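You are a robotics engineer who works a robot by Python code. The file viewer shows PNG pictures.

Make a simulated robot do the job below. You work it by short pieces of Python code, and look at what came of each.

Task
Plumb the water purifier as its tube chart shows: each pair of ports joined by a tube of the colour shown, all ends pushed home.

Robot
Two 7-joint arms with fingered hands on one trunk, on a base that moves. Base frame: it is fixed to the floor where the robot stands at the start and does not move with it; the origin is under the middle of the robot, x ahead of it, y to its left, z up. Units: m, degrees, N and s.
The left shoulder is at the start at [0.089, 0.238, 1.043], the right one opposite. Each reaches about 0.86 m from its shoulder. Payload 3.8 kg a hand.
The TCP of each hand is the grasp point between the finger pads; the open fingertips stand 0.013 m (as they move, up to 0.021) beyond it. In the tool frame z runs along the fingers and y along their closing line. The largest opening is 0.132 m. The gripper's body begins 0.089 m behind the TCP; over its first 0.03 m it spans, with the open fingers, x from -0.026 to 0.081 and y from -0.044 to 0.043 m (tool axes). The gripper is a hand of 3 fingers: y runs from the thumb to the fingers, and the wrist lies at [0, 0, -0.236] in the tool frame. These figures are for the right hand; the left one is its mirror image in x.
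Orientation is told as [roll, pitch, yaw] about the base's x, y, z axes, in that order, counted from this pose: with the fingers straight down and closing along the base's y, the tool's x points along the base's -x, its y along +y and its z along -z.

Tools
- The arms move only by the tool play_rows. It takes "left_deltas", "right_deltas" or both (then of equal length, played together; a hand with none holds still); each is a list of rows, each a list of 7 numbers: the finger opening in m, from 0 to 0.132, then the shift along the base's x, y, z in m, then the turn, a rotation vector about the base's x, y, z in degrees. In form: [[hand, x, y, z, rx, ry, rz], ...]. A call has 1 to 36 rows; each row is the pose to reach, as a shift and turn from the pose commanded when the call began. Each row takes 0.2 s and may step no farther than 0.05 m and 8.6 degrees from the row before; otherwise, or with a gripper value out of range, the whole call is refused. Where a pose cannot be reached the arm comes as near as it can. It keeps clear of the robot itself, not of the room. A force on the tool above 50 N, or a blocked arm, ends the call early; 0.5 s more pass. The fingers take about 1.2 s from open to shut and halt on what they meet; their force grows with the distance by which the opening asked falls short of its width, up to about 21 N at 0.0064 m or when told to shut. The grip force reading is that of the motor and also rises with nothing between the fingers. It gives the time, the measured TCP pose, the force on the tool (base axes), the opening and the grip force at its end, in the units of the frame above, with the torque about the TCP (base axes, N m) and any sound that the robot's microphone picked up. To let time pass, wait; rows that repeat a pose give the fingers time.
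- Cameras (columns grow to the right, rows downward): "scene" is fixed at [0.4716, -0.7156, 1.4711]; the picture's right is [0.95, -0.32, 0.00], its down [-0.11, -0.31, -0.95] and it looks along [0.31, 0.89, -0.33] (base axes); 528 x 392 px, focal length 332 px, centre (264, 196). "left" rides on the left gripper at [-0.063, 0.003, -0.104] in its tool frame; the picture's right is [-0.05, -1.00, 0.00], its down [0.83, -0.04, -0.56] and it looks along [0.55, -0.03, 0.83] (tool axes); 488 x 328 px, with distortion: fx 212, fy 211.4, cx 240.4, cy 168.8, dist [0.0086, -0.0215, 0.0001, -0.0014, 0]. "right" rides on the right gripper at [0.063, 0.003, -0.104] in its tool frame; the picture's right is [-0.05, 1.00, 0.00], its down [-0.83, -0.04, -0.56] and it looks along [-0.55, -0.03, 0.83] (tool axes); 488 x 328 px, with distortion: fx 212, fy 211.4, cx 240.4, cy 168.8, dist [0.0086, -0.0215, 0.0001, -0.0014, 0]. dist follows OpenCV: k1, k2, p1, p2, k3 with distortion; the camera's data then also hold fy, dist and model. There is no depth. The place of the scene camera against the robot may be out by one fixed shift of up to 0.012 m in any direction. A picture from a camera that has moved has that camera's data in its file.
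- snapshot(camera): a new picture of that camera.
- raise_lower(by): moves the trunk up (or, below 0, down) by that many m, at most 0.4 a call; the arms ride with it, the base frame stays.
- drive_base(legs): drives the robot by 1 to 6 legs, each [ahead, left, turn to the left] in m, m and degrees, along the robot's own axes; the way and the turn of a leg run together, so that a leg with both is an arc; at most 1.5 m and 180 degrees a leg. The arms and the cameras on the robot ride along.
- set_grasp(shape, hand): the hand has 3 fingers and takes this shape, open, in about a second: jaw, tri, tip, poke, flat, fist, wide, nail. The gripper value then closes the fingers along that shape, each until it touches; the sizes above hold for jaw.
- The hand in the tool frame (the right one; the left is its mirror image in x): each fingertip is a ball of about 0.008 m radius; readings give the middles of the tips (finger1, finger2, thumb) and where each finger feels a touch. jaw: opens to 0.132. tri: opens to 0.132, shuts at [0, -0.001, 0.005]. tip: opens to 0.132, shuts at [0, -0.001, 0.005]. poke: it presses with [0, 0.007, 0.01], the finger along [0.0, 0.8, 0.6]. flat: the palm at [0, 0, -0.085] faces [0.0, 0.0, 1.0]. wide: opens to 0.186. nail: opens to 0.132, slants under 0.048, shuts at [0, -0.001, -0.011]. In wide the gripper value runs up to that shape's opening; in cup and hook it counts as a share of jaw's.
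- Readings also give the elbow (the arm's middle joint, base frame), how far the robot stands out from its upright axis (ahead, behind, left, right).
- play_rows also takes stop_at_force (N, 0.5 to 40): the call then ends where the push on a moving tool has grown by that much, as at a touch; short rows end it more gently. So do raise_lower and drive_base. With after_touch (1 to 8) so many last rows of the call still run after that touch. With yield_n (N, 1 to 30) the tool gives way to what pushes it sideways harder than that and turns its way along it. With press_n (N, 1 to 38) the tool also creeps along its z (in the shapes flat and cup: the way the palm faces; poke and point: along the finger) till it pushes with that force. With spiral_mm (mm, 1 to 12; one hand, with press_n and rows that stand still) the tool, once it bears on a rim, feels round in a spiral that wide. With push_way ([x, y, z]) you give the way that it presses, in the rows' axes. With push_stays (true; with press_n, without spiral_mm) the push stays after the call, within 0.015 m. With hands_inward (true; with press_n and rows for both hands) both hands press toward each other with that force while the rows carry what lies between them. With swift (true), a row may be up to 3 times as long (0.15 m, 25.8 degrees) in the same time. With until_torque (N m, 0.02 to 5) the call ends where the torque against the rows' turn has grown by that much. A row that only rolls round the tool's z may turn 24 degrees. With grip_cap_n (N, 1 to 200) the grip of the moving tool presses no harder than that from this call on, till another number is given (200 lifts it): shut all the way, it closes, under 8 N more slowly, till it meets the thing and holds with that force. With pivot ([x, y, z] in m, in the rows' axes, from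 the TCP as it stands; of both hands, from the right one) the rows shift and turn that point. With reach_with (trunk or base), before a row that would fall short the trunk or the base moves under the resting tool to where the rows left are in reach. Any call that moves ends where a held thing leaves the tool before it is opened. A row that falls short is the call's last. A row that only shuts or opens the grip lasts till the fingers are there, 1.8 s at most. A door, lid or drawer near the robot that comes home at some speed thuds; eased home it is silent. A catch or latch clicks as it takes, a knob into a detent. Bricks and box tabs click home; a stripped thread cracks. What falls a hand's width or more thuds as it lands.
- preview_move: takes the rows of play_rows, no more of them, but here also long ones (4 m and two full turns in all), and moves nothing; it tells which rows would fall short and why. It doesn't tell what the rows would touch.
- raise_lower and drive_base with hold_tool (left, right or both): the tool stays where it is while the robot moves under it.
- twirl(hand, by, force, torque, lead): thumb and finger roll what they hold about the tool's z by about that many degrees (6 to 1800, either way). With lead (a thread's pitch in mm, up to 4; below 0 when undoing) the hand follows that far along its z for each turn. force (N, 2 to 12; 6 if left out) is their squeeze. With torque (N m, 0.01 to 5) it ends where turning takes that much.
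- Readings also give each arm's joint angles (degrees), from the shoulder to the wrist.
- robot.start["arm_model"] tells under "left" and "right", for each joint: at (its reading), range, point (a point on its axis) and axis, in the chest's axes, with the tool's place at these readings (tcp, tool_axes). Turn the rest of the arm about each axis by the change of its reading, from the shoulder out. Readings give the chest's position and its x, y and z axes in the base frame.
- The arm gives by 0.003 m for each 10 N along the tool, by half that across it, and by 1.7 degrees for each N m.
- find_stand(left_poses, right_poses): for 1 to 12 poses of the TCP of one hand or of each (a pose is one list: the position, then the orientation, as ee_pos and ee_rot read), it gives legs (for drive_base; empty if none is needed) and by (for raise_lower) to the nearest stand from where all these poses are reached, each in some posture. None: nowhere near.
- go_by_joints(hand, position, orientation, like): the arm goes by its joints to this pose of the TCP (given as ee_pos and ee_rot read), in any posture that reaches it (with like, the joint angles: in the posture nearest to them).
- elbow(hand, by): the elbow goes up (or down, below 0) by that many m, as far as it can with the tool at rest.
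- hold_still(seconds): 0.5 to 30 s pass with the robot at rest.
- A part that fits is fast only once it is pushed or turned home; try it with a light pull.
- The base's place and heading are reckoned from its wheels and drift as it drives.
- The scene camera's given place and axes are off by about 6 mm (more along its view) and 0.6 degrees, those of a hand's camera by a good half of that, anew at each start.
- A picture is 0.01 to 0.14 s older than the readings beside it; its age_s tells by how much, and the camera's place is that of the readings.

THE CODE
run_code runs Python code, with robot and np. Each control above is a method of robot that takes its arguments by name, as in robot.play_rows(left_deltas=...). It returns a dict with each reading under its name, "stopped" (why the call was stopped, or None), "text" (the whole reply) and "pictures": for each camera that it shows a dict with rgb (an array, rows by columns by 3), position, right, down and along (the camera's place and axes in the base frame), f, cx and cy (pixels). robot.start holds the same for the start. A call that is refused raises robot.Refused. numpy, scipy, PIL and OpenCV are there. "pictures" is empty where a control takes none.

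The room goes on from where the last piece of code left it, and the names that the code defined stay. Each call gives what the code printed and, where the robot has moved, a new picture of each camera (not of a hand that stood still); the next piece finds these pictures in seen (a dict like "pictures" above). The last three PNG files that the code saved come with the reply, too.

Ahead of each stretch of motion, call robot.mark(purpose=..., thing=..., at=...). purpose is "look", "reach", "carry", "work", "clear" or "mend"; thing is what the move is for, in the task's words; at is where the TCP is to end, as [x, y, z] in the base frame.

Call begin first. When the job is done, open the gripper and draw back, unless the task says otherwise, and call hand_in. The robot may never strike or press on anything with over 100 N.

Request:
begin()

```text
The code runs in /workdir/runs/start0.
clock: 0.0
left_ee_pos: [0.3719, 0.3162, 0.9871]
left_ee_rot: [0.0, 0.1, 0.0]
left_contact_force: [-0.2, -0.6, -0.2]
left_moment: [0.02, 0.0, 0.01]
left_gripper_width: 0.1319
left_finger_force: 0.1
left_shape: jaw
left_fingertips: [[-0.0123, 0.0739, 0.0057], [0.0127, 0.0746, 0.0053], [-0.0009, -0.0751, 0.0038]]
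left_joint angles: [77.5, 92.7, -11.1, 123.8, -64.9, 114.8, -29.9]
left_elbow: [0.2175, 0.5326, 1.0875]
right_ee_pos: [0.4361, -0.0548, 0.9879]
right_ee_rot: [0.0, 0.0, -0.1]
right_contact_force: [0.5, -0.1, 0.1]
right_moment: [0.01, -0.02, -0.01]
right_gripper_width: 0.1318
right_finger_force: 0.1
right_shape: jaw
right_fingertips: [[0.013, 0.0735, 0.0045], [-0.012, 0.0736, 0.0052], [0.0, -0.0753, 0.0041]]
right_joint angles: [117.9, 47.2, -49.6, 105.8, 103.3, -113.4, -1.2]
right_elbow: [0.4019, -0.3265, 1.1003]
trunk travel left (down, up): [-0.35, 0.132]
robot x, y, heading: [-0.0002, 0.0007, -0.0]
stands out: [0.49, 0.28, 0.603, 0.392]
chest position: [0.0465, -0.0, 1.0488]
chest axes: [[0.874, 0.0, -0.4859], [0.0, 1.0, 0.0], [0.4859, 0.0, 0.874]]
at 0 s; pictures: scene, right, left
```

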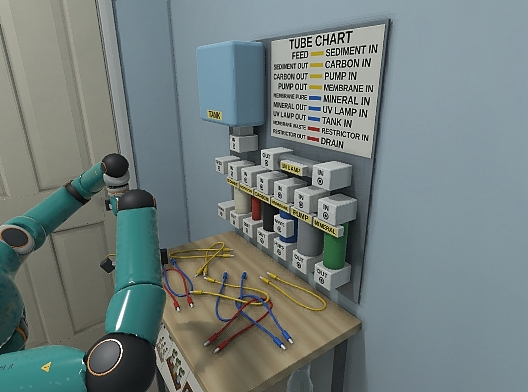

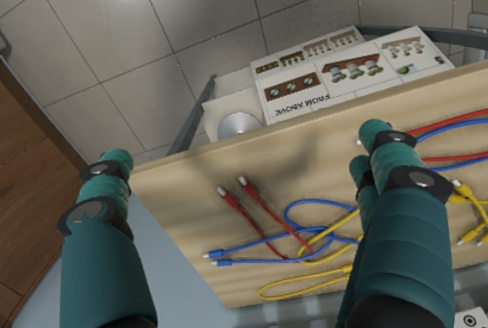

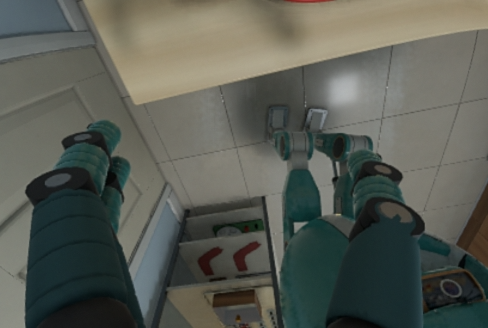

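```python
import cv2, json, os
from PIL import Image
print(os.getcwd())
S=robot.start
print(S.keys())
for k,p in S['pictures'].items():
    print(k,{a:(np.round(b,4).tolist() if not isinstance(b,(str,type(None))) else b) for a,b in p.items() if a!='rgb'})
print(S['arm_model'])
def up(img,box=None,s=3,name='a.png'):
    if box: img=img[box[1]:box[3],box[0]:box[2]]
    o=cv2.resize(img,None,fx=s,fy=s,interpolation=cv2.INTER_CUBIC)
    Image.fromarray(o).save(name); return o
sc=S['pictures']['scene']['rgb']
up(sc,(190,10,400,180),6,'a.png');up(sc,(200,120,370,300),6,'b.png');up(sc,(150,230,370,370),6,'c.png')
```

```text
/workdir/runs/start0
dict_keys(['stopped', 'text', 'clock', 'left_ee_pos', 'left_ee_rot', 'left_contact_force', 'left_moment', 'left_gripper_width', 'left_finger_force', 'left_shape', 'left_fingertips', 'left_joint angles', 'left_elbow', 'right_ee_pos', 'right_ee_rot', 'right_contact_force', 'right_moment', 'right_gripper_width', 'right_finger_force', 'right_shape', 'right_fingertips', 'right_joint angles', 'right_elbow', 'trunk travel left (down, up)', 'robot x, y, heading', 'stands out', 'chest position', 'chest axes', 'pictures', 'arm_model'])
scene {'position': [0.4716, -0.7156, 1.4711], 'right': [0.9459, -0.3243, 0.0], 'down': [-0.106, -0.309, -0.9451], 'along': [0.3065, 0.894, -0.3267], 'f': 331.6, 'cx': 264.0, 'cy': 196.0, 'age_s': 0.061}
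right {'position': [0.3741, -0.0515, 1.0895], 'right': [0.0533, 0.9986, -0.0006], 'down': [0.8303, -0.044, 0.5555], 'along': [0.5548, -0.0301, -0.8315], 'f': 212.0, 'cx': 240.4, 'cy': 168.8, 'fy': 211.4, 'dist': [0.0086, -0.0215, 0.0001, -0.0014, 0.0], 'model': 'radial', 'age_s': 0.04}
left {'position': [0.4347, 0.3189, 1.0901], 'right': [0.0518, -0.9986, 0.0024], 'down': [-0.8307, -0.0418, 0.5551], 'along': [-0.5542, -0.0307, -0.8318], 'f': 212.0, 'cx': 240.4, 'cy': 168.8, 'fy': 211.4, 'dist': [0.0086, -0.0215, 0.0001, -0.0014, 0.0], 'model': 'radial', 'age_s': 0.033}
{'left': {'at': [77.48, 92.71, -11.08, 123.81, -64.94, 114.78, -29.89], 'range': [[-66.0, 170.0], [-23.0, 147.0], [-147.0, 147.0], [2.0, 144.0], [-164.0, 164.0], [-115.0, 115.0], [-172.0, 172.0]], 'point': [[0.02, 0.1739, 0.0], [0.0399, 0.2382, 0.0153], [0.0635, 0.3292, 0.0379], [0.1303, 0.5322, 0.1163], [0.161, 0.4751, 0.1921], [0.1999, 0.3159, 0.3108], [0.2266, 0.3159, 0.2627]], 'axis': [[0.0, -0.9553, -0.2955], [0.2168, -0.2885, 0.9326], [-0.2441, -0.941, -0.2343], [0.886, -0.1181, -0.4485], [-0.1918, 0.7871, -0.5863], [0.7577, 0.4984, 0.4212], [-0.4859, 0.0001, 0.874]], 'slides': [False, False, False, False, False, False, False], 'tcp': [0.3147, 0.3158, 0.1042], 'tool_axes': [[-0.874, -0.0002, -0.4859], [-0.0001, 1.0, -0.0002], [0.4859, -0.0001, -0.874]]}, 'right': {'at': [117.86, 47.23, -49.65, 105.84, 103.32, -113.36, -1.16], 'range': [[-66.0, 170.0], [-23.0, 147.0], [-147.0, 147.0], [2.0, 144.0], [-164.0, 164.0], [-115.0, 115.0], [-172.0, 172.0]], 'point': [[0.02, -0.1739, 0.0], [0.038, -0.2341, 0.0286], [0.1121, -0.2688, 0.0803], [0.2858, -0.3245, 0.2163], [0.2912, -0.2405, 0.2697], [0.2557, -0.0548, 0.3418], [0.2824, -0.0548, 0.2938]], 'axis': [[0.0, -0.9553, 0.2955], [0.4673, -0.2613, -0.8446], [0.7653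, -0.3588, 0.5344], [-0.6427, -0.3811, 0.6646], [-0.1754, 0.9177, 0.3565], [0.8738, -0.0217, 0.4858], [0.486, 0.0003, -0.874]], 'slides': [False, False, False, False, False, False, False], 'tcp': [0.3705, -0.0547, 0.1353], 'tool_axes': [[-0.874, 0.0015, -0.486], [0.0012, 1.0, 0.001], [0.486, 0.0003, -0.874]]}}
at 0 s; pictures: a.png, b.png, c.png
```

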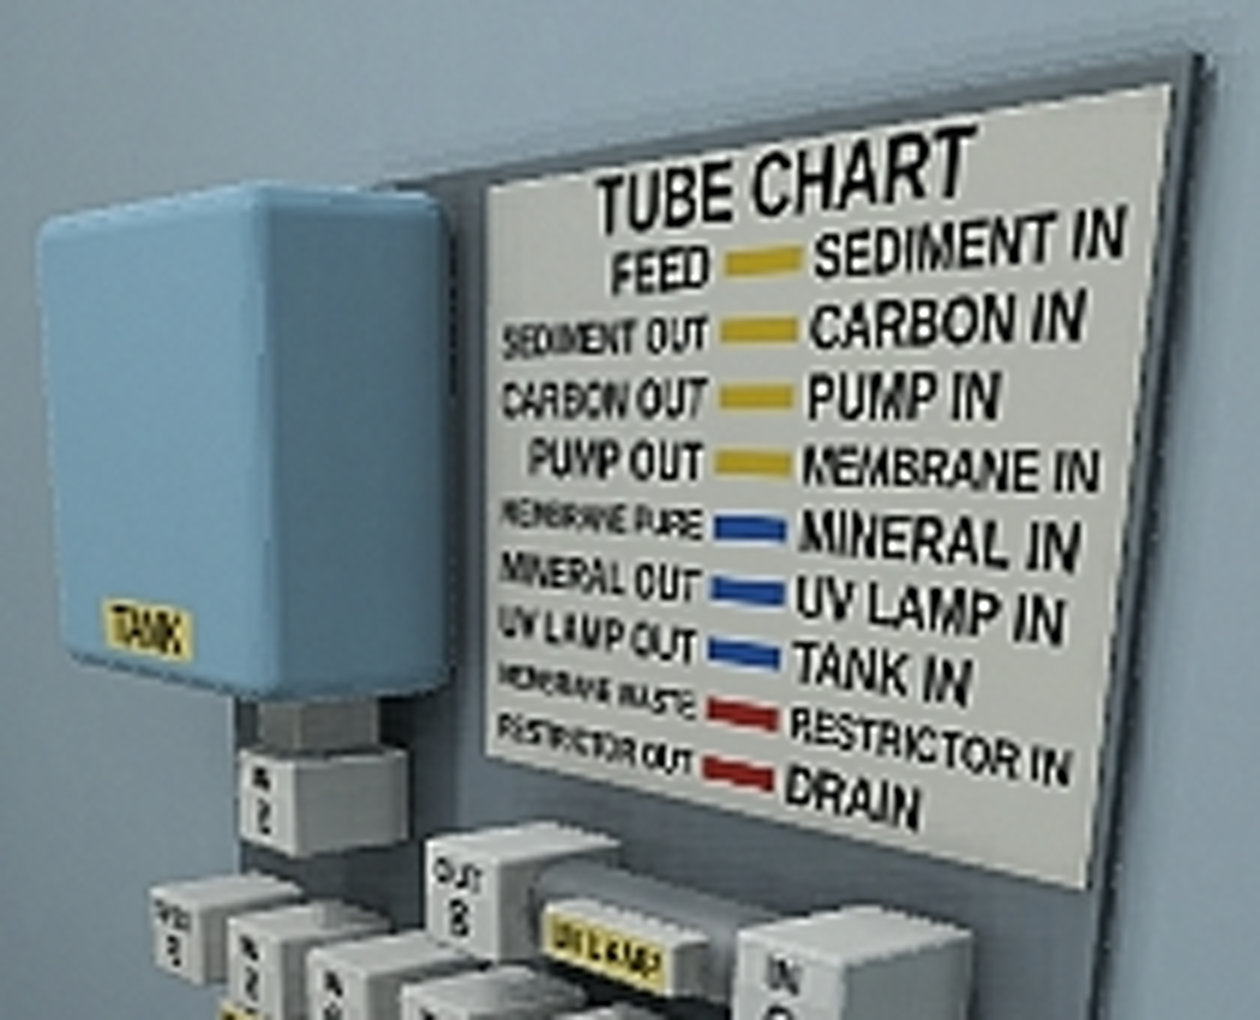

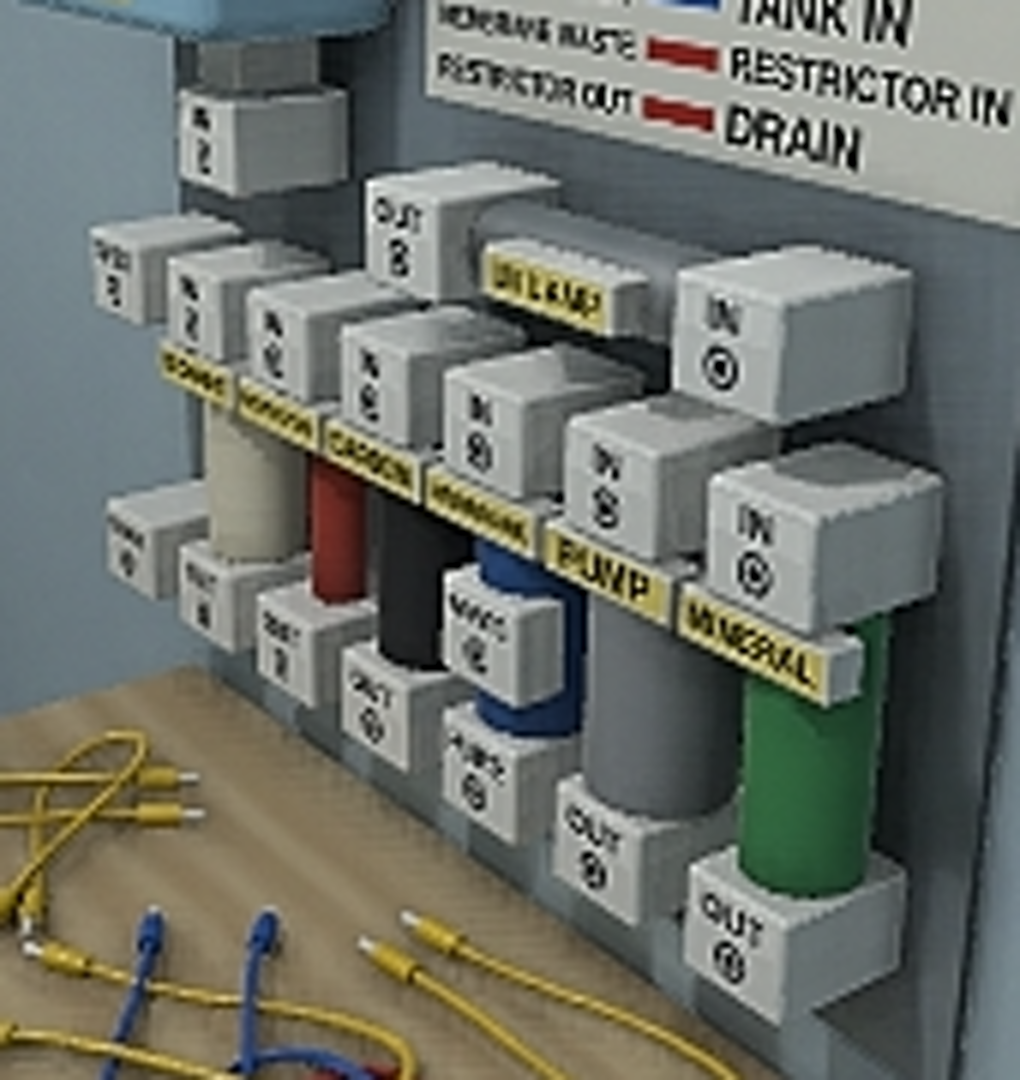

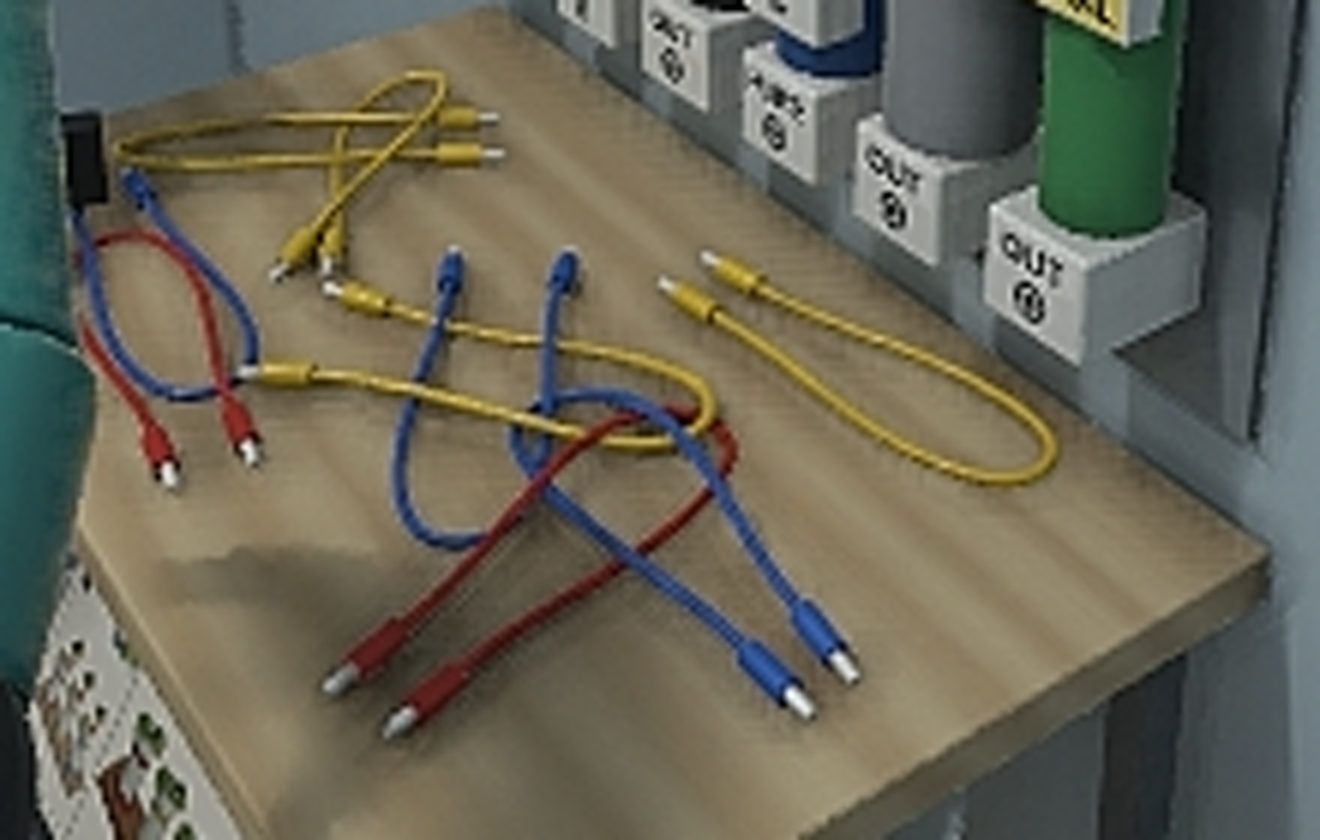

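```python
up(S['pictures']['right']['rgb'],None,3,'a.png');up(S['pictures']['left']['rgb'],None,2,'b.png');up(sc,None,3,'c.png')
```

```text
at 0 s; pictures: a.png, b.png, c.png
```

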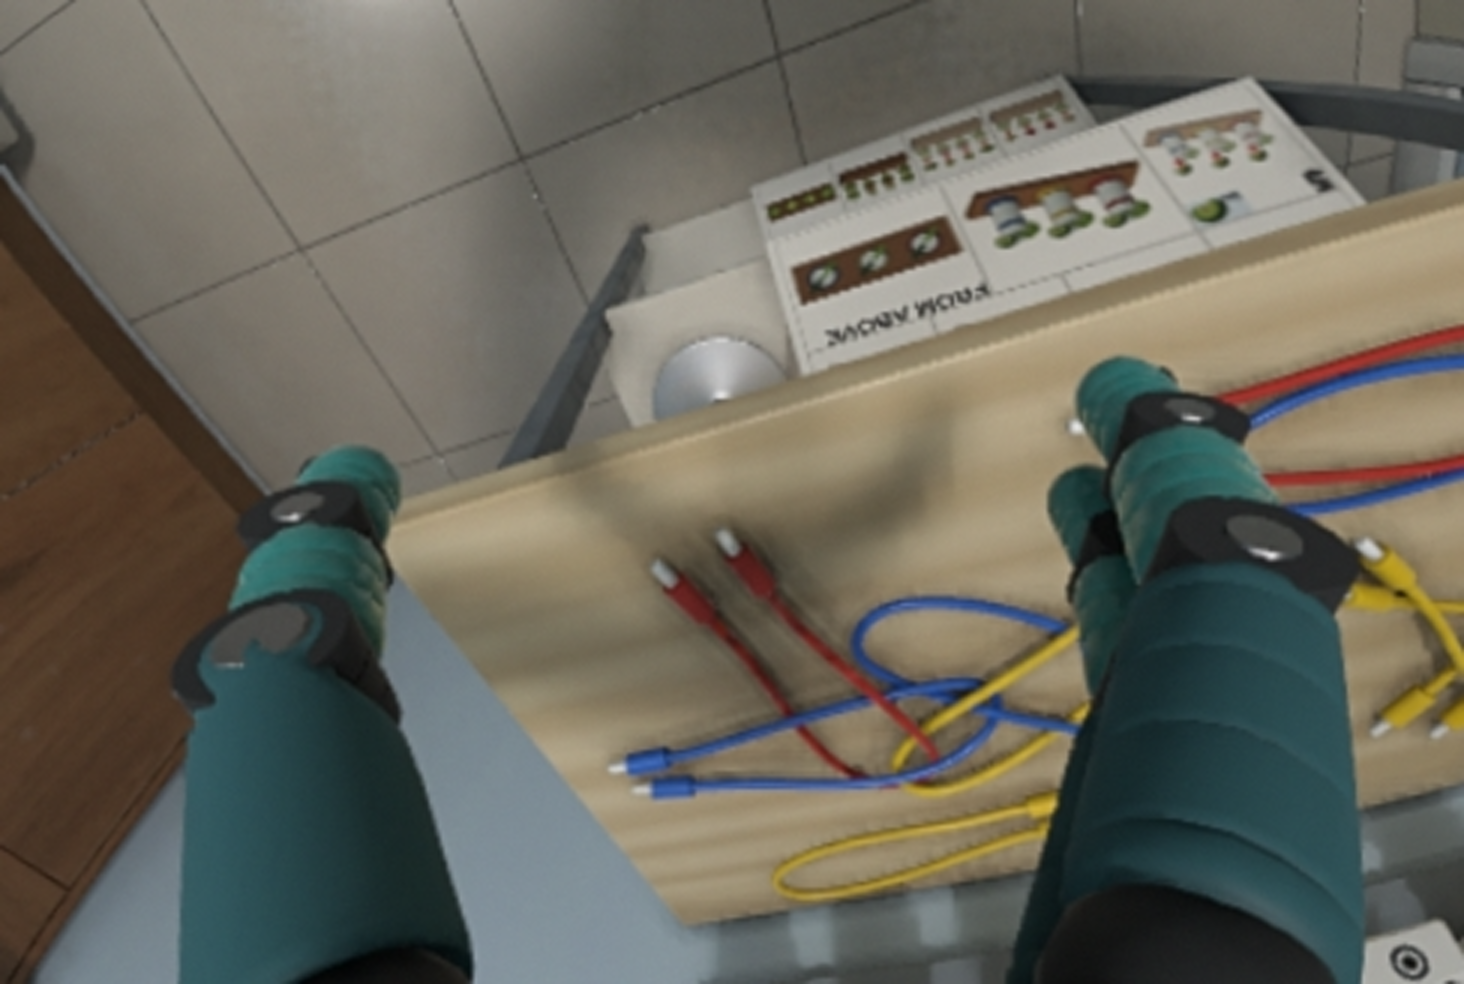

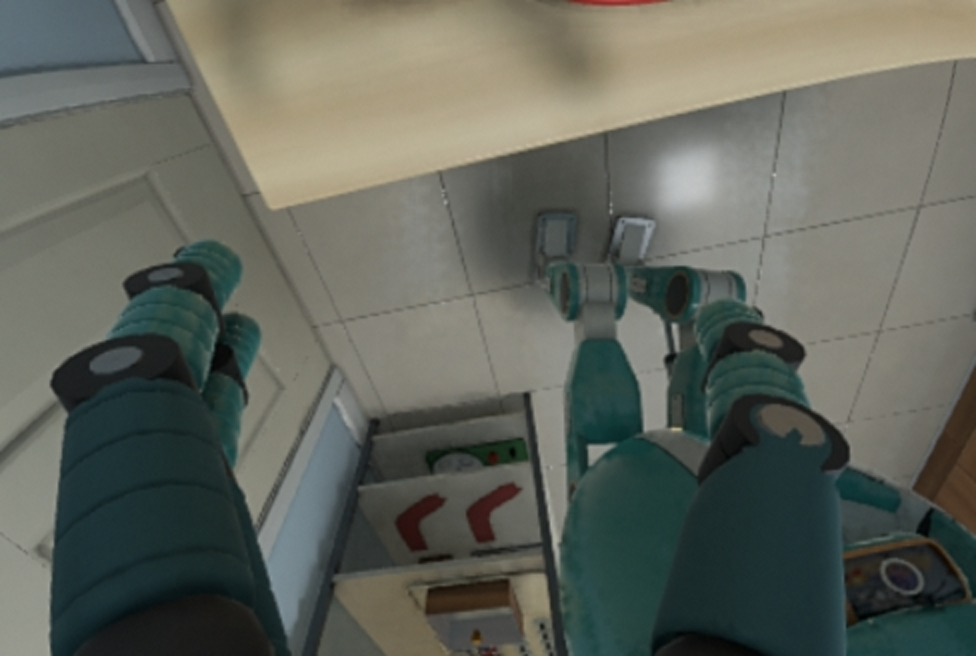

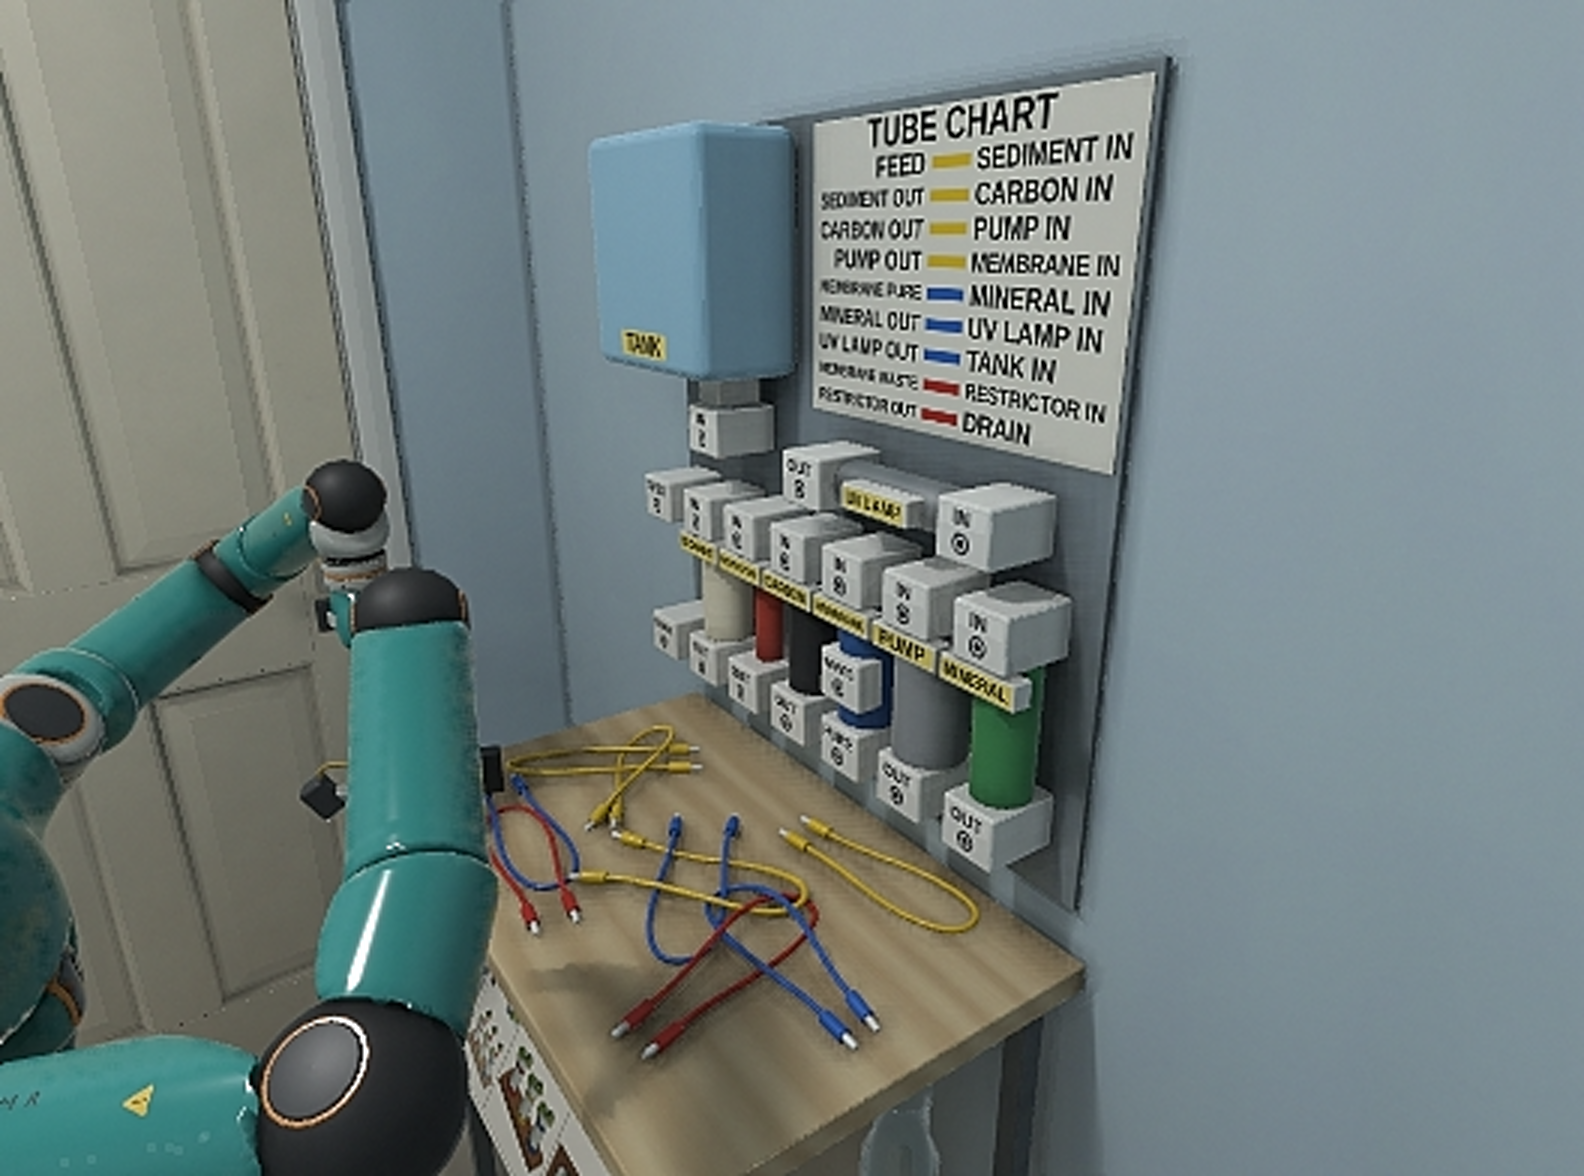

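```python
from scipy.spatial.transform import Rotation as Rot
from scipy.optimize import least_squares
np.set_printoptions(precision=4,suppress=True,linewidth=160)
def camR(p): return np.array([p['right'],p['down'],p['along']],float).T
def KK(p): return np.array([[p['f'],0,p['cx']],[0,p.get('fy',p['f']),p['cy']],[0,0,1.]])
def ray(p,uv):
    d=np.array(p.get('dist',[0]*5),float)
    n=cv2.undistortPoints(np.array(uv,float).reshape(1,1,2),KK(p),d).ravel()
    v=camR(p)@np.array([n[0],n[1],1]); return np.array(p['position'],float),v/np.linalg.norm(v)
def proj(p,X):
    X=np.atleast_2d(np.array(X,float)); c=(X-np.array(p['position']))@camR(p)
    uv,_=cv2.projectPoints(c,np.zeros(3),np.zeros(3),KK(p),np.array(p.get('dist',[0]*5),float))
    return uv.reshape(-1,2)
def tri(*obs):
    A=np.zeros((3,3));b=np.zeros(3);rs=[]
    for p,uv in obs:
        o,d=ray(p,uv);M=np.eye(3)-np.outer(d,d);A+=M;b+=M@o;rs.append((o,M))
    X=np.linalg.solve(A,b);return X,[float(np.linalg.norm(M@(X-o)).round(4)) for o,M in rs]
def onz(p,uv,z):
    o,d=ray(p,uv);return o+d*(z-o[2])/d[2]
P0=S['pictures'];sc0,r0,l0=P0['scene'],P0['right'],P0['left']
def c6(U,V): return (150+U/6,230+V/6)
def d3(U,V): return (U/3,V/3)
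for n,a,b in [('red1',c6(330,688),d3(724,535)),('red2',c6(390,730),d3(659,567)),('blue1',c6(808,713),d3(612,769)),('blue2',c6(853,678),d3(636,790)),('corner',c6(1268,548),d3(688,924)),('yloop',c6(1052,455),d3(778,882)),('ytip',c6(485,118),d3(1434,735)),('ytip',c6(503,153),d3(1375,733)),('ytip',c6(275,278),d3(1360,542))]:
    print(n,tri((sc0,a),(r0,b)))
```

```text
red1 (array([ 0.5433, -0.0584,  0.8626]), [0.0022, 0.0022])
red2 (array([ 0.5614, -0.089 ,  0.8624]), [0.0032, 0.0032])
blue1 (array([ 0.7214, -0.1342,  0.8596]), [0.0048, 0.0048])
blue2 (array([ 0.7462, -0.1226,  0.8587]), [0.0053, 0.0053])
corner (array([ 0.9579, -0.1061,  0.8497]), [0.008, 0.008])
yloop (array([ 0.8894, -0.0292,  0.8555]), [0.0127, 0.0127])
ytip (array([0.7115, 0.3601, 0.8713]), [0.0097, 0.0097])
ytip (array([0.7139, 0.3269, 0.8646]), [0.0091, 0.0091])
ytip (array([0.5626, 0.2333, 0.8679]), [0.007, 0.007])
at 0 s; pictures: none, as the robot has not moved
```

```python
zt=0.855
for n,p,uv in [('BR',sc0,c6(1268,548)),('BL',sc0,c6(497,3)),('FR',sc0,d3(622,1176)),('front',sc0,c6(80,520)),('left',sc0,c6(130,105)),('FRr',r0,d3(392,535)),('front r',r0,d3(1464,210)),('BRr',r0,d3(688,924)),('back r',r0,d3(1464,783)),('FL',l0,(272/2,208/2)),('front l',l0,(976/2,55/2)),('left l',l0,(170/2,0))]:
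    print(n,onz(p,uv,zt))
def b6(U,V): return (200+U/6,120+V/6)
portpx={'FEED':b6(114,291),'SED_IN':b6(187,326),'RES_IN':b6(272,357),'CAR_IN':b6(369,402),'MEM_IN':b6(480,454),'PUMP_IN':b6(605,509),'MIN_IN':b6(754,574),
'DRAIN':b6(128,562),'SED_OUT':b6(204,616),'RES_OUT':b6(282,666),'CAR_OUT':b6(372,726),'MEM_PURE':b6(474,793),'PUMP_OUT':b6(594,872),'MIN_OUT':b6(729,963),'MEM_WASTE':b6(475,655),'UV_OUT':b6(398,258),'UV_IN':b6(720,368),'TANK_IN':b6(203,155)}
for k in ['MIN_OUT','PUMP_OUT','MEM_PURE','CAR_OUT']:
    print(k,tri((sc0,portpx[k]),(r0,d3(1408,963))))
```

```text
BR [ 0.9617 -0.1012  0.855 ]
BL [0.771  0.5779 0.855 ]
FR [ 0.5288 -0.182   0.855 ]
front [0.4539 0.0929 0.855 ]
left [0.5063 0.5027 0.855 ]
FRr [ 0.5383 -0.2107  0.855 ]
front r [0.4184 0.2091 0.855 ]
BRr [ 0.9274 -0.1072  0.855 ]
back r [0.7823 0.4304 0.855 ]
FL [0.3584 0.4297 0.855 ]
front l [0.4576 0.0752 0.855 ]
left l [0.45   0.4557 0.855 ]
MIN_OUT (array([0.9794, 0.3372, 0.8324]), [0.1331, 0.1331])
PUMP_OUT (array([0.9413, 0.3657, 0.8548]), [0.0857, 0.0857])
MEM_PURE (array([0.8782, 0.3522, 0.8945]), [0.0462, 0.0462])
CAR_OUT (array([0.8141, 0.3215, 0.936 ]), [0.0156, 0.0156])
at 0 s; pictures: none, as the robot has not moved
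```

```python
def onplane(p,uv,n,d):
    o,v=ray(p,uv);return o+v*(d-n@o)/(n@v)
a=np.radians(15.5);N=np.array([np.cos(a),np.sin(a),0]);T=np.array([-np.sin(a),np.cos(a),0])
for k in ['RES_OUT','SED_OUT']:
    print(k,tri((sc0,portpx[k]),(r0,d3(1408,963))))
for d in [0.80,0.82,0.84]:
    print(d)
    for k,uv in portpx.items():
        X=onplane(sc0,uv,N,d);print('  ',k,X,round(X@T,4),proj(r0,X)[0]*3)
```

```text
RES_OUT (array([0.7553, 0.2856, 0.9748]), [0.0091, 0.0091])
SED_OUT (array([0.7049, 0.2503, 1.0078]), [0.0278, 0.0278])
0.8
   FEED [0.7009 0.4663 1.1665] 0.2621 [-87399.5646 -47369.733 ]
   SED_IN [0.7255 0.3776 1.165 ] 0.17 [-19203.8112 -13467.5448]
   RES_IN [0.7508 0.2862 1.1691] 0.0752 [-4499.7605 -4465.735 ]
   CAR_IN [0.776  0.1956 1.1679] -0.0189 [ -99.4246 -600.2468]
   MEM_IN [0.8009 0.1057 1.1666] -0.1121 [805.5387 702.052 ]
   PUMP_IN [0.8249 0.019  1.1669] -0.2022 [ 856.6082 1120.4789]
   MIN_IN [ 0.8493 -0.0688  1.1675] -0.2933 [ 730.5807 1256.6586]
   DRAIN [0.7015 0.4641 0.9872] 0.2597 [1368.0205  741.3822]
   SED_OUT [0.7279 0.3687 0.9851] 0.1608 [1536.3077  910.7736]
   RES_OUT [0.752  0.2819 0.9866] 0.0707 [1433.4577  994.5144]
   CAR_OUT [0.7765 0.1936 0.9868] -0.021 [1258.594  1043.7894]
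   MEM_PURE [0.8008 0.106  0.9875] -0.1118 [1074.3027 1076.3581]
   PUMP_OUT [0.8255 0.0169 0.9881] -0.2043 [ 894.7924 1100.1974]
   MIN_OUT [ 0.8494 -0.0691  0.9877] -0.2936 [ 734.4506 1115.7368]
   MEM_WASTE [0.8005 0.107  1.0626] -0.1108 [1132.3216 1262.2075]
   UV_OUT [0.7827 0.1711 1.2475] -0.0443 [-30358.5681 -52454.3917]
   UV_IN [ 0.8424 -0.044   1.2468] -0.2676 [  242.5498 -6340.922 ]
   TANK_IN [0.7322 0.3535 1.2687] 0.1449 [-8131584.2144 -7258938.5127]
0.82
   FEED [0.7094 0.5104 1.1552] 0.3022 [-65956.7908 -32804.6   ]
   SED_IN [0.7349 0.4183 1.1536] 0.2067 [-15047.8655  -9609.7375]
   RES_IN [0.7612 0.3236 1.1578] 0.1084 [-3360.1311 -3014.2695]
   CAR_IN [0.7873 0.2295 1.1567] 0.0108 [ 212.6468 -100.8066]
   MEM_IN [0.8131 0.1363 1.1553] -0.0859 [931.6733 907.3703]
   PUMP_IN [0.8381 0.0463 1.1556] -0.1793 [ 932.6422 1240.7019]
   MIN_IN [ 0.8634 -0.0447  1.1562] -0.2738 [ 780.3271 1353.5067]
   DRAIN [0.7101 0.508  0.9692] 0.2998 [1379.3351  721.5479]
   SED_OUT [0.7375 0.4091 0.967 ] 0.1972 [1552.1005  876.6916]
   RES_OUT [0.7625 0.3191 0.9686] 0.1037 [1458.1831  957.0991]
   CAR_OUT [0.7879 0.2275 0.9687] 0.0086 [1290.2665 1006.2603]
   MEM_PURE [0.8131 0.1366 0.9695] -0.0856 [1110.622  1039.7359]
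   PUMP_OUT [0.8387 0.0442 0.9701] -0.1815 [ 934.3043 1064.9078]
   MIN_OUT [ 0.8634 -0.045   0.9697] -0.2741 [ 775.9407 1082.141 ]
   MEM_WASTE [0.8128 0.1377 1.0474] -0.0845 [1175.8342 1219.4102]
   UV_OUT [0.7943 0.2041 1.2391] -0.0156 [-20485.4312 -31517.3035]
   UV_IN [ 0.8562 -0.019   1.2384] -0.2471 [  251.9904 -3289.4806]
   TANK_IN [0.7419 0.3933 1.2611] 0.1807 [-3232759.6531 -2649735.7546]
0.84
   FEED [0.718  0.5544 1.1438] 0.3424 [-52151.0617 -23925.504 ]
   SED_IN [0.7444 0.459  1.1422] 0.2434 [-12229.2282  -7147.4741]
   RES_IN [0.7716 0.3609 1.1465] 0.1416 [-2570.9582 -2089.6957]
   CAR_IN [0.7986 0.2635 1.1454] 0.0404 [436.9248 203.6024]
   MEM_IN [0.8254 0.1669 1.1439] -0.0597 [1030.4828 1018.1195]
   PUMP_IN [0.8513 0.0737 1.1443] -0.1565 [ 999.981  1295.6221]
   MIN_IN [ 0.8774 -0.0206  1.1449] -0.2544 [ 832.4898 1393.9687]
   DRAIN [0.7186 0.552  0.9512] 0.3399 [1386.7695  703.2368]
   SED_OUT [0.747  0.4495 0.9489] 0.2336 [1564.57    846.3959]
   RES_OUT [0.7729 0.3562 0.9505] 0.1367 [1479.1263  923.8485]
   CAR_OUT [0.7992 0.2613 0.9507] 0.0382 [1317.8097  972.842 ]
   MEM_PURE [0.8253 0.1673 0.9514] -0.0594 [1142.5739 1007.0357]
   PUMP_OUT [0.8519 0.0715 0.9521] -0.1588 [ 969.2954 1033.2575]
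   MIN_OUT [ 0.8775 -0.0209  0.9517] -0.2547 [ 812.8929 1051.7956]
   MEM_WASTE [0.825  0.1683 1.0322] -0.0583 [1213.3972 1179.6685]
   UV_OUT [0.8059 0.2372 1.2308] 0.0132 [-14648.8106 -20366.2544]
   UV_IN [0.87   0.006  1.2301] -0.2267 [  353.0564 -1576.8517]
   TANK_IN [0.7516 0.4331 1.2536] 0.2165 [-1618020.2062 -1226921.4281]
at 0 s; pictures: none, as the robot has not moved
```

```python
import time
AM=S['arm_model']
def rodr(a,th):
    K=np.array([[0,-a[2],a[1]],[a[2],0,-a[0]],[-a[1],a[0],0]]);return np.eye(3)+np.sin(th)*K+(1-np.cos(th))*K@K
R0=np.diag([-1.,1,-1])
def rpy2R(r): return Rot.from_euler('xyz',r,degrees=True).as_matrix()@R0
def R2rpy(R): return Rot.from_matrix(R@R0.T).as_euler('xyz',degrees=True)
_M={h:dict(ax=np.array(m['axis'])/np.linalg.norm(m['axis'],axis=1)[:,None],pt=np.array(m['point']),at=np.array(m['at']),tcp=np.array(m['tcp']),R=np.array(m['tool_axes']).T,rg=np.array(m['range'])) for h,m in AM.items()}
def fk(h,q,chest,full=False):
    m=_M[h];R=chest[1].copy();t=chest[0].copy();pts=[];axs=[]
    for i in range(7):
        pts.append(R@m['pt'][i]+t);axs.append(R@m['ax'][i])
        Ri=rodr(m['ax'][i],np.radians(q[i]-m['at'][i]));t=t+R@(m['pt'][i]-Ri@m['pt'][i]);R=R@Ri
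    p=R@m['tcp']+t;Rt=R@m['R']
    return (p,Rt,np.array(pts),np.array(axs)) if full else (p,Rt)
def chest_of(r): return (np.array(r['chest position'],float),np.array(r['chest axes'],float).T)
ch0=chest_of(S)
for h in ['left','right']:
    p,R,pts,axs=fk(h,S[h+'_joint angles'],ch0,True);print(p,R2rpy(R));print(pts)
print(onz(l0,(278,118),0.03),onz(l0,(316,118),0.03))
print('sheet',tri((sc0,d3(487,970)),(r0,d3(1366,203))),tri((sc0,d3(482,1115)),(r0,d3(1250,78))))
print([m for m in dir(robot) if not m.startswith('_')])
```

```text
[0.3721 0.3158 0.987 ] [-0.0156  0.0452 -0.0181]
[[0.064  0.1739 1.0391]
 [0.0888 0.2382 1.0428]
 [0.1204 0.3292 1.0511]
 [0.217  0.5322 1.0871]
 [0.2806 0.4751 1.1385]
 [0.3723 0.3159 1.2233]
 [0.3722 0.3159 1.1683]]
[ 0.4362 -0.0545  0.9875] [ 0.0384 -0.0555 -0.0466]
[[ 0.064  -0.1739  1.0391]
 [ 0.0936 -0.2341  1.0553]
 [ 0.1835 -0.2687  1.0646]
 [ 0.4014 -0.3243  1.0992]
 [ 0.4321 -0.2403  1.1433]
 [ 0.436  -0.0547  1.2238]
 [ 0.436  -0.0547  1.1689]]
[0.0552 0.1015 0.03  ] [ 0.0653 -0.0956  0.03  ]
sheet (array([0.4498, 0.3761, 0.6213]), [0.0118, 0.0118]) (array([0.3975, 0.6033, 0.157 ]), [0.0038, 0.0038])
['Refused', 'start']
at 0 s; pictures: none, as the robot has not moved
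```

```python
plugs0={'RA1':((325,690),(400,628)),'RA2':((386,733),(465,672)),'BA1':((810,716),(745,650)),'BA2':((855,681),(802,607)),
'YA1':((660,281),(712,312)),'YA2':((704,256),(757,286)),'BB1':((456,248),(449,288)),'BB2':((571,250),(560,286)),
'YB1':((325,287),(387,304)),'YB2':((238,372),(312,375)),'RB1':((173,487),(150,428)),'RB2':((253,462),(230,405)),'BC1':((126,170),(146,203)),
'YC1':((499,119),(440,117)),'YC2':((504,153),(441,154)),'YD1':((274,279),(310,232)),'YD2':((327,277),(337,225))}
PL={}
for k,(a,b) in plugs0.items():
    A=onz(sc0,c6(*a),0.863);B=onz(sc0,c6(*b),0.863);d=A-B
    PL[k]=(B+d*0.35,np.degrees(np.arctan2(d[1],d[0])))
    print(k,PL[k][0],'NT',round(PL[k][0]@N,3),round(PL[k][0]@T,3),'len',np.linalg.norm(d).round(4),'yaw',PL[k][1].round(0),'rel',(PL[k][1]-15.5).round(0))
def ik(h,p,R,chest,q0,it=60):
    q=np.array(q0,float);rg=_M[h]['rg']
    for i in range(it):
        pp,RR,pts,axs=fk(h,q,chest,True)
        e=np.r_[p-pp,0.25*Rot.from_matrix(R@RR.T).as_rotvec()]
        if np.linalg.norm(e)<2e-4: return q,True
        J=np.vstack([np.cross(axs,pp-pts).T,0.25*axs.T])
        free=np.ones(7)
        for _ in range(3):
            Jf=J*free;dq=Jf.T@np.linalg.solve(Jf@Jf.T+4e-4*np.eye(6),e)
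            bad=((q<=rg[:,0]+1e-6)&(dq<0))|((q>=rg[:,1]-1e-6)&(dq>0))
            if not bad.any(): break
            free[bad]=0
        dq=np.degrees(dq);m=np.abs(dq).max()
        if m>25:dq*=25/m
        q=np.clip(q+dq,rg[:,0],rg[:,1])
    return q,False
def toolR(h,yaw,tilt):
    # plug heading yaw, hand leaning back by tilt, camera on the tube's side
    R=Rot.from_euler('z',yaw,degrees=True).as_matrix()@Rot.from_euler('y',-tilt,degrees=True).as_matrix()@R0
    return R if h=='right' else R@np.diag([-1.,-1,1])
rng=np.random.default_rng(0)
def sols(h,p,R,chest,n=20):
    rg=_M[h]['rg'];out=[]
    for i in range(n):
        q,ok=ik(h,p,R,chest,rng.uniform(rg[:,0],rg[:,1])*0.7+rg.mean(1)*0.3,40)
        if ok: out.append((np.minimum(q-rg[:,0],rg[:,1]-q).min(),q,fk(h,q,chest,True)[2][3]))
    return sorted(out,key=lambda s:-s[0])
def chest_at(n,t,z,bow,yaw=15.5):
    Rz=Rot.from_euler('z',yaw,degrees=True).as_matrix();return (N*n+T*t+[0,0,z],Rz@Rot.from_euler('y',bow,degrees=True).as_matrix())
t0=time.time()
print(sols('right',PL['YA1'][0],toolR('right',PL['YA1'][1],40),chest_at(0.2,0,1.17,10))[:3],time.time()-t0)
```

```text
RA1 [ 0.5662 -0.041   0.863 ] NT 0.535 -0.191 len 0.0434 yaw -145.0 rel -161.0
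RA2 [ 0.5861 -0.0735  0.863 ] NT 0.545 -0.227 len 0.0428 yaw -150.0 rel -165.0
BA1 [ 0.7166 -0.1064  0.863 ] NT 0.662 -0.294 len 0.0439 yaw -74.0 rel -90.0
BA2 [ 0.746  -0.0923  0.863 ] NT 0.694 -0.288 len 0.0467 yaw -85.0 rel -100.0
YA1 [0.7765 0.1581 0.863 ] NT 0.791 -0.055 len 0.0409 yaw 114.0 rel 99.0
YA2 [0.808  0.1737 0.863 ] NT 0.825 -0.049 len 0.0415 yaw 115.0 rel 99.0
BB1 [0.6589 0.2265 0.863 ] NT 0.695 0.042 len 0.0403 yaw 72.0 rel 56.0
BB2 [0.7178 0.2069 0.863 ] NT 0.747 0.008 len 0.0365 yaw 65.0 rel 49.0
YB1 [0.6095 0.2184 0.863 ] NT 0.646 0.048 len 0.0397 yaw 137.0 rel 121.0
YB2 [0.5591 0.1634 0.863 ] NT 0.582 0.008 len 0.0382 yaw 157.0 rel 142.0
RB1 [0.4922 0.1238 0.863 ] NT 0.507 -0.012 len 0.0491 yaw -82.0 rel -98.0
RB2 [0.5308 0.1298 0.863 ] NT 0.546 -0.017 len 0.0485 yaw -84.0 rel -100.0
BC1 [0.5027 0.3736 0.863 ] NT 0.584 0.226 len 0.0443 yaw 101.0 rel 85.0
YC1 [0.7039 0.4009 0.863 ] NT 0.785 0.198 len 0.038 yaw -23.0 rel -38.0
YC2 [0.695  0.3552 0.863 ] NT 0.765 0.157 len 0.0387 yaw -17.0 rel -33.0
YD1 [0.5825 0.2804 0.863 ] NT 0.636 0.115 len 0.0497 yaw -122.0 rel -137.0
YD2 [0.6026 0.2794 0.863 ] NT 0.655 0.108 len 0.0541 yaw -105.0 rel -121.0
[(np.float64(47.23640877142593), array([ 90.4571,  36.587 , -97.4694,  49.2364, -30.4588,  60.6349,  -0.4251]), array([ 0.6195, -0.1531,  1.1496])), (np.float64(47.12571459543984), array([ 87.9363,  36.7177, -90.9569,  49.1257, -37.1763,  62.2377,   2.1133]), array([ 0.6184, -0.1574,  1.1392])), (np.float64(46.457553709902655), array([ 80.1092,  35.4482, -70.4131,  49.1003, -57.3837,  68.5424,   8.5738]), array([ 0.6122, -0.1646,  1.1047]))] 0.4473385810852051
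at 0 s; pictures: none, as the robot has not moved
```

```python
ports0={k:onplane(sc0,uv,N,0.795) for k,uv in portpx.items()}
def report(ch,tilt):
    s=''
    for k,(p,y) in PL.items():
        s+=k+':'+'/'.join((lambda o:('%d'%o[0][0]) if o else '-')(sols(h,p,toolR(h,y,tilt),ch,6)) for h in ['left','right'])+' '
    print(s);s=''
    for k,p in ports0.items():
        s+=k+':'+'/'.join((lambda o:('%d'%o[0][0]) if o else '-')(sols(h,p-N*0.02,toolR(h,15.5,tilt),ch,5)) for h in ['left','right'])+' '
    print(s)
for n,z,b in [(0.12,1.17,10),(0.22,1.17,10)]:
    print(n,z,b);report(chest_at(n,0,z,b),40)
```

```text
0.12 1.17 10
RA1:-/7 RA2:-/22 BA1:-/24 BA2:-/8 YA1:-/- YA2:-/- BB1:19/42 BB2:22/60 YB1:-/40 YB2:-/31 RB1:34/5 RB2:44/2 BC1:11/25 YC1:68/- YC2:57/- YD1:22/- YD2:34/- 
FEED:27/- SED_IN:24/- RES_IN:19/26 CAR_IN:42/9 MEM_IN:33/40 PUMP_IN:-/23 MIN_IN:-/38 DRAIN:48/- SED_OUT:50/22 RES_OUT:39/34 CAR_OUT:15/31 MEM_PURE:0/12 PUMP_OUT:-/29 MIN_OUT:-/46 MEM_WASTE:34/8 UV_OUT:37/23 UV_IN:-/20 TANK_IN:35/- 
0.22 1.17 10
RA1:19/29 RA2:8/25 BA1:26/8 BA2:19/8 YA1:-/53 YA2:-/37 BB1:2/35 BB2:10/33 YB1:3/41 YB2:3/3 RB1:14/8 RB2:22/2 BC1:4/41 YC1:41/- YC2:33/- YD1:19/- YD2:45/- 
FEED:31/- SED_IN:32/35 RES_IN:1/- CAR_IN:-/39 MEM_IN:16/- PUMP_IN:24/7 MIN_IN:-/5 DRAIN:24/10 SED_OUT:6/15 RES_OUT:14/44 CAR_OUT:18/15 MEM_PURE:24/27 PUMP_OUT:18/24 MIN_OUT:-/21 MEM_WASTE:24/3 UV_OUT:28/7 UV_IN:-/32 TANK_IN:18/30
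at 0 s; pictures: none, as the robot has not moved
```

```python
def pose(h,p,yaw,tilt): return list(map(float,p))+list(map(float,R2rpy(toolR(h,yaw,tilt))))
r=robot.find_stand(right_poses=[pose('right',ports0[k]-N*0.02,15.5,40) for k in ['UV_IN','MIN_OUT','MEM_IN','RES_OUT']]+[pose('right',PL['YA1'][0],114,40)],left_poses=[pose('left',ports0[k]-N*0.02,15.5,40) for k in ['TANK_IN','DRAIN','FEED']]+[pose('left',PL['RB1'][0],-82,40)])
print(r)
```

```text
{'stopped': None, 'text': 'legs: [[0.15, 0.075, 0.0], [0.0, 0.0, 15.0]]\nby: 0.0', 'legs': [[0.15, 0.075, 0.0], [0.0, 0.0, 15.0]], 'by': 0.0, 'pictures': {}}
at 0 s; pictures: scene
```

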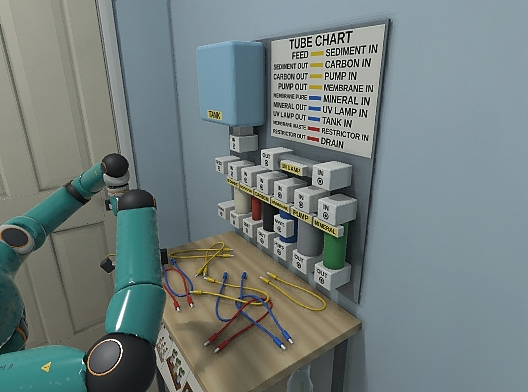

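```python
LOG=[]
def show(r,h=None):
    global last
    last=r;LOG.append(r)
    print('stopped:',r['stopped'],'t',r.get('clock'))
    for x in ([h] if h else ['left','right']):
        print(x,'pos',r[x+'_ee_pos'],'rot',r[x+'_ee_rot'],'F',r[x+'_contact_force'],'M',r[x+'_moment'],'w',r[x+'_gripper_width'],'gf',r[x+'_finger_force'],'q',r[x+'_joint angles'])
robot.mark(purpose='reach',thing='the tubes and the purifier',at=[0.58,0.11,1.10])
r=robot.raise_lower(by=0.12);print(r['text']);show(r)
```

```text
clock: 2.6
left_ee_pos: [0.3738, 0.3162, 1.1078]
left_ee_rot: [-0.1, 0.1, 0.0]
left_contact_force: [-0.2, 0.0, -0.3]
left_moment: [0.02, 0.0, 0.03]
left_gripper_width: 0.1319
left_finger_force: 0.1
left_shape: jaw
left_fingertips: [[-0.0123, 0.0739, 0.0057], [0.0127, 0.0746, 0.0053], [-0.0009, -0.0751, 0.0038]]
left_joint angles: [70.3, 80.9, -26.3, 115.0, -74.0, 115.0, -35.0]
left_elbow: [0.1942, 0.5208, 1.2096]
right_ee_pos: [0.436, -0.0554, 1.1071]
right_ee_rot: [0.1, -0.1, 0.0]
right_contact_force: [0.2, 1.2, 0.6]
right_moment: [0.0, -0.01, 0.0]
right_gripper_width: 0.1318
right_finger_force: 0.1
right_shape: jaw
right_fingertips: [[0.013, 0.0735, 0.0045], [-0.012, 0.0736, 0.0052], [0.0, -0.0753, 0.0041]]
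right_joint angles: [97.1, 38.6, -47.9, 94.4, 95.0, -114.6, -12.2]
right_elbow: [0.3514, -0.3121, 1.2174]
trunk travel left (down, up): [-0.47, 0.012]
robot x, y, heading: [-0.0002, 0.0007, -0.0]
stands out: [0.48, 0.28, 0.591, 0.383]
chest position: [-0.0067, 0.0003, 1.1737]
chest axes: [[0.9839, 0.0, -0.179], [0.0, 1.0, 0.0], [0.179, 0.0, 0.9839]]
stopped: None t 2.6
left pos [0.3738, 0.3162, 1.1078] rot [-0.1, 0.1, 0.0] F [-0.2, 0.0, -0.3] M [0.02, 0.0, 0.03] w 0.1319 gf 0.1 q [70.3, 80.9, -26.3, 115.0, -74.0, 115.0, -35.0]
right pos [0.436, -0.0554, 1.1071] rot [0.1, -0.1, 0.0] F [0.2, 1.2, 0.6] M [0.0, -0.01, 0.0] w 0.1318 gf 0.1 q [97.1, 38.6, -47.9, 94.4, 95.0, -114.6, -12.2]
at 3 s; pictures: scene, right, left
```

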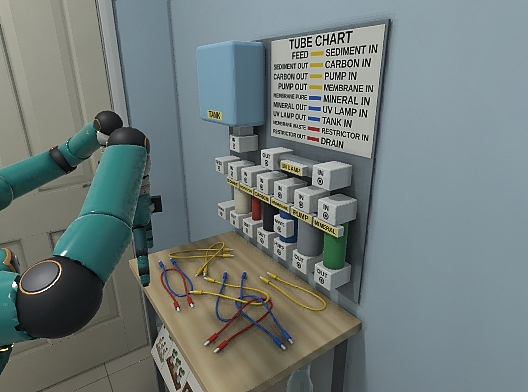

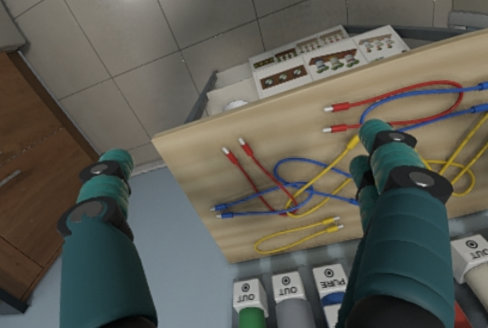

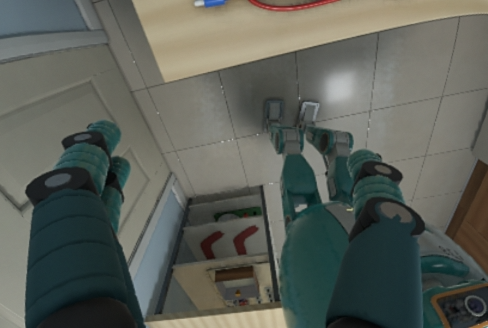

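```python
P1=dict(seen)
r=robot.drive_base(legs=[[0.195,0.04,15.5]]);print(r['text']);show(r)
```

```text
clock: 4.8
left_ee_pos: [0.4598, 0.472, 1.107]
left_ee_rot: [-0.1, -0.1, 15.8]
left_contact_force: [-0.5, 0.0, -0.9]
left_moment: [0.01, -0.02, 0.01]
left_gripper_width: 0.1319
left_finger_force: 0.0
left_shape: jaw
left_fingertips: [[-0.0123, 0.0739, 0.0057], [0.0127, 0.0746, 0.0053], [-0.0009, -0.0751, 0.0038]]
left_joint angles: [70.4, 80.9, -26.2, 115.0, -73.9, 115.1, -35.0]
left_elbow: [0.2345, 0.6187, 1.2111]
right_ee_pos: [0.6219, 0.1341, 1.1081]
right_ee_rot: [0.2, -0.2, 15.8]
right_contact_force: [-0.1, -0.1, -0.5]
right_moment: [0.0, -0.05, 0.02]
right_gripper_width: 0.1318
right_finger_force: 0.1
right_shape: jaw
right_fingertips: [[0.013, 0.0735, 0.0045], [-0.012, 0.0736, 0.0052], [0.0, -0.0753, 0.0041]]
right_joint angles: [97.1, 38.6, -47.9, 94.4, 95.1, -114.6, -12.2]
right_elbow: [0.6095, -0.1386, 1.218]
trunk travel left (down, up): [-0.47, 0.012]
robot x, y, heading: [0.1904, 0.0632, 15.7]
stands out: [0.479, 0.28, 0.591, 0.383]
chest position: [0.1818, 0.0653, 1.1748]
chest axes: [[0.9467, 0.2684, -0.1783], [-0.2728, 0.9621, 0.0001], [0.1716, 0.0485, 0.984]]
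stopped: None t 4.8
left pos [0.4598, 0.472, 1.107] rot [-0.1, -0.1, 15.8] F [-0.5, 0.0, -0.9] M [0.01, -0.02, 0.01] w 0.1319 gf 0.0 q [70.4, 80.9, -26.2, 115.0, -73.9, 115.1, -35.0]
right pos [0.6219, 0.1341, 1.1081] rot [0.2, -0.2, 15.8] F [-0.1, -0.1, -0.5] M [0.0, -0.05, 0.02] w 0.1318 gf 0.1 q [97.1, 38.6, -47.9, 94.4, 95.1, -114.6, -12.2]
at 5 s; pictures: scene, right, left
```

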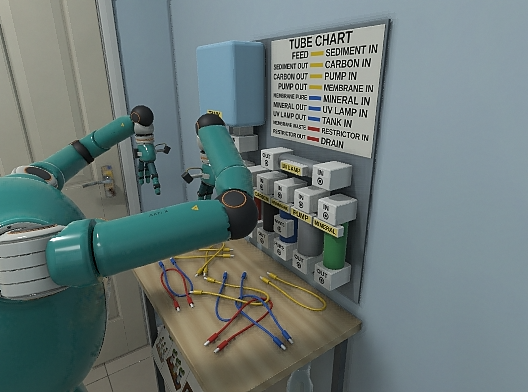

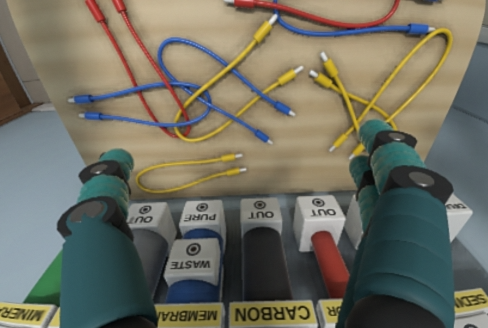

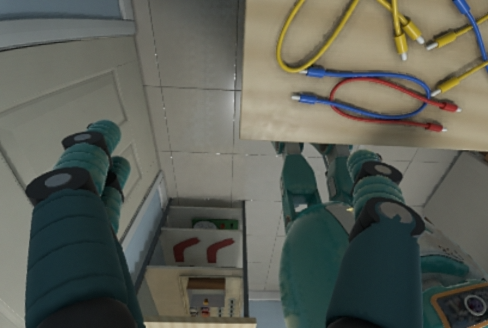

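```python
P2=dict(seen)
up(P2['right']['rgb'],(40,0,300,200),5,'a.png');up(P2['right']['rgb'],(220,0,488,200),5,'b.png');up(P2['left']['rgb'],(240,0,488,150),5,'c.png')
```

```text
at 5 s; pictures: a.png, b.png, c.png
```

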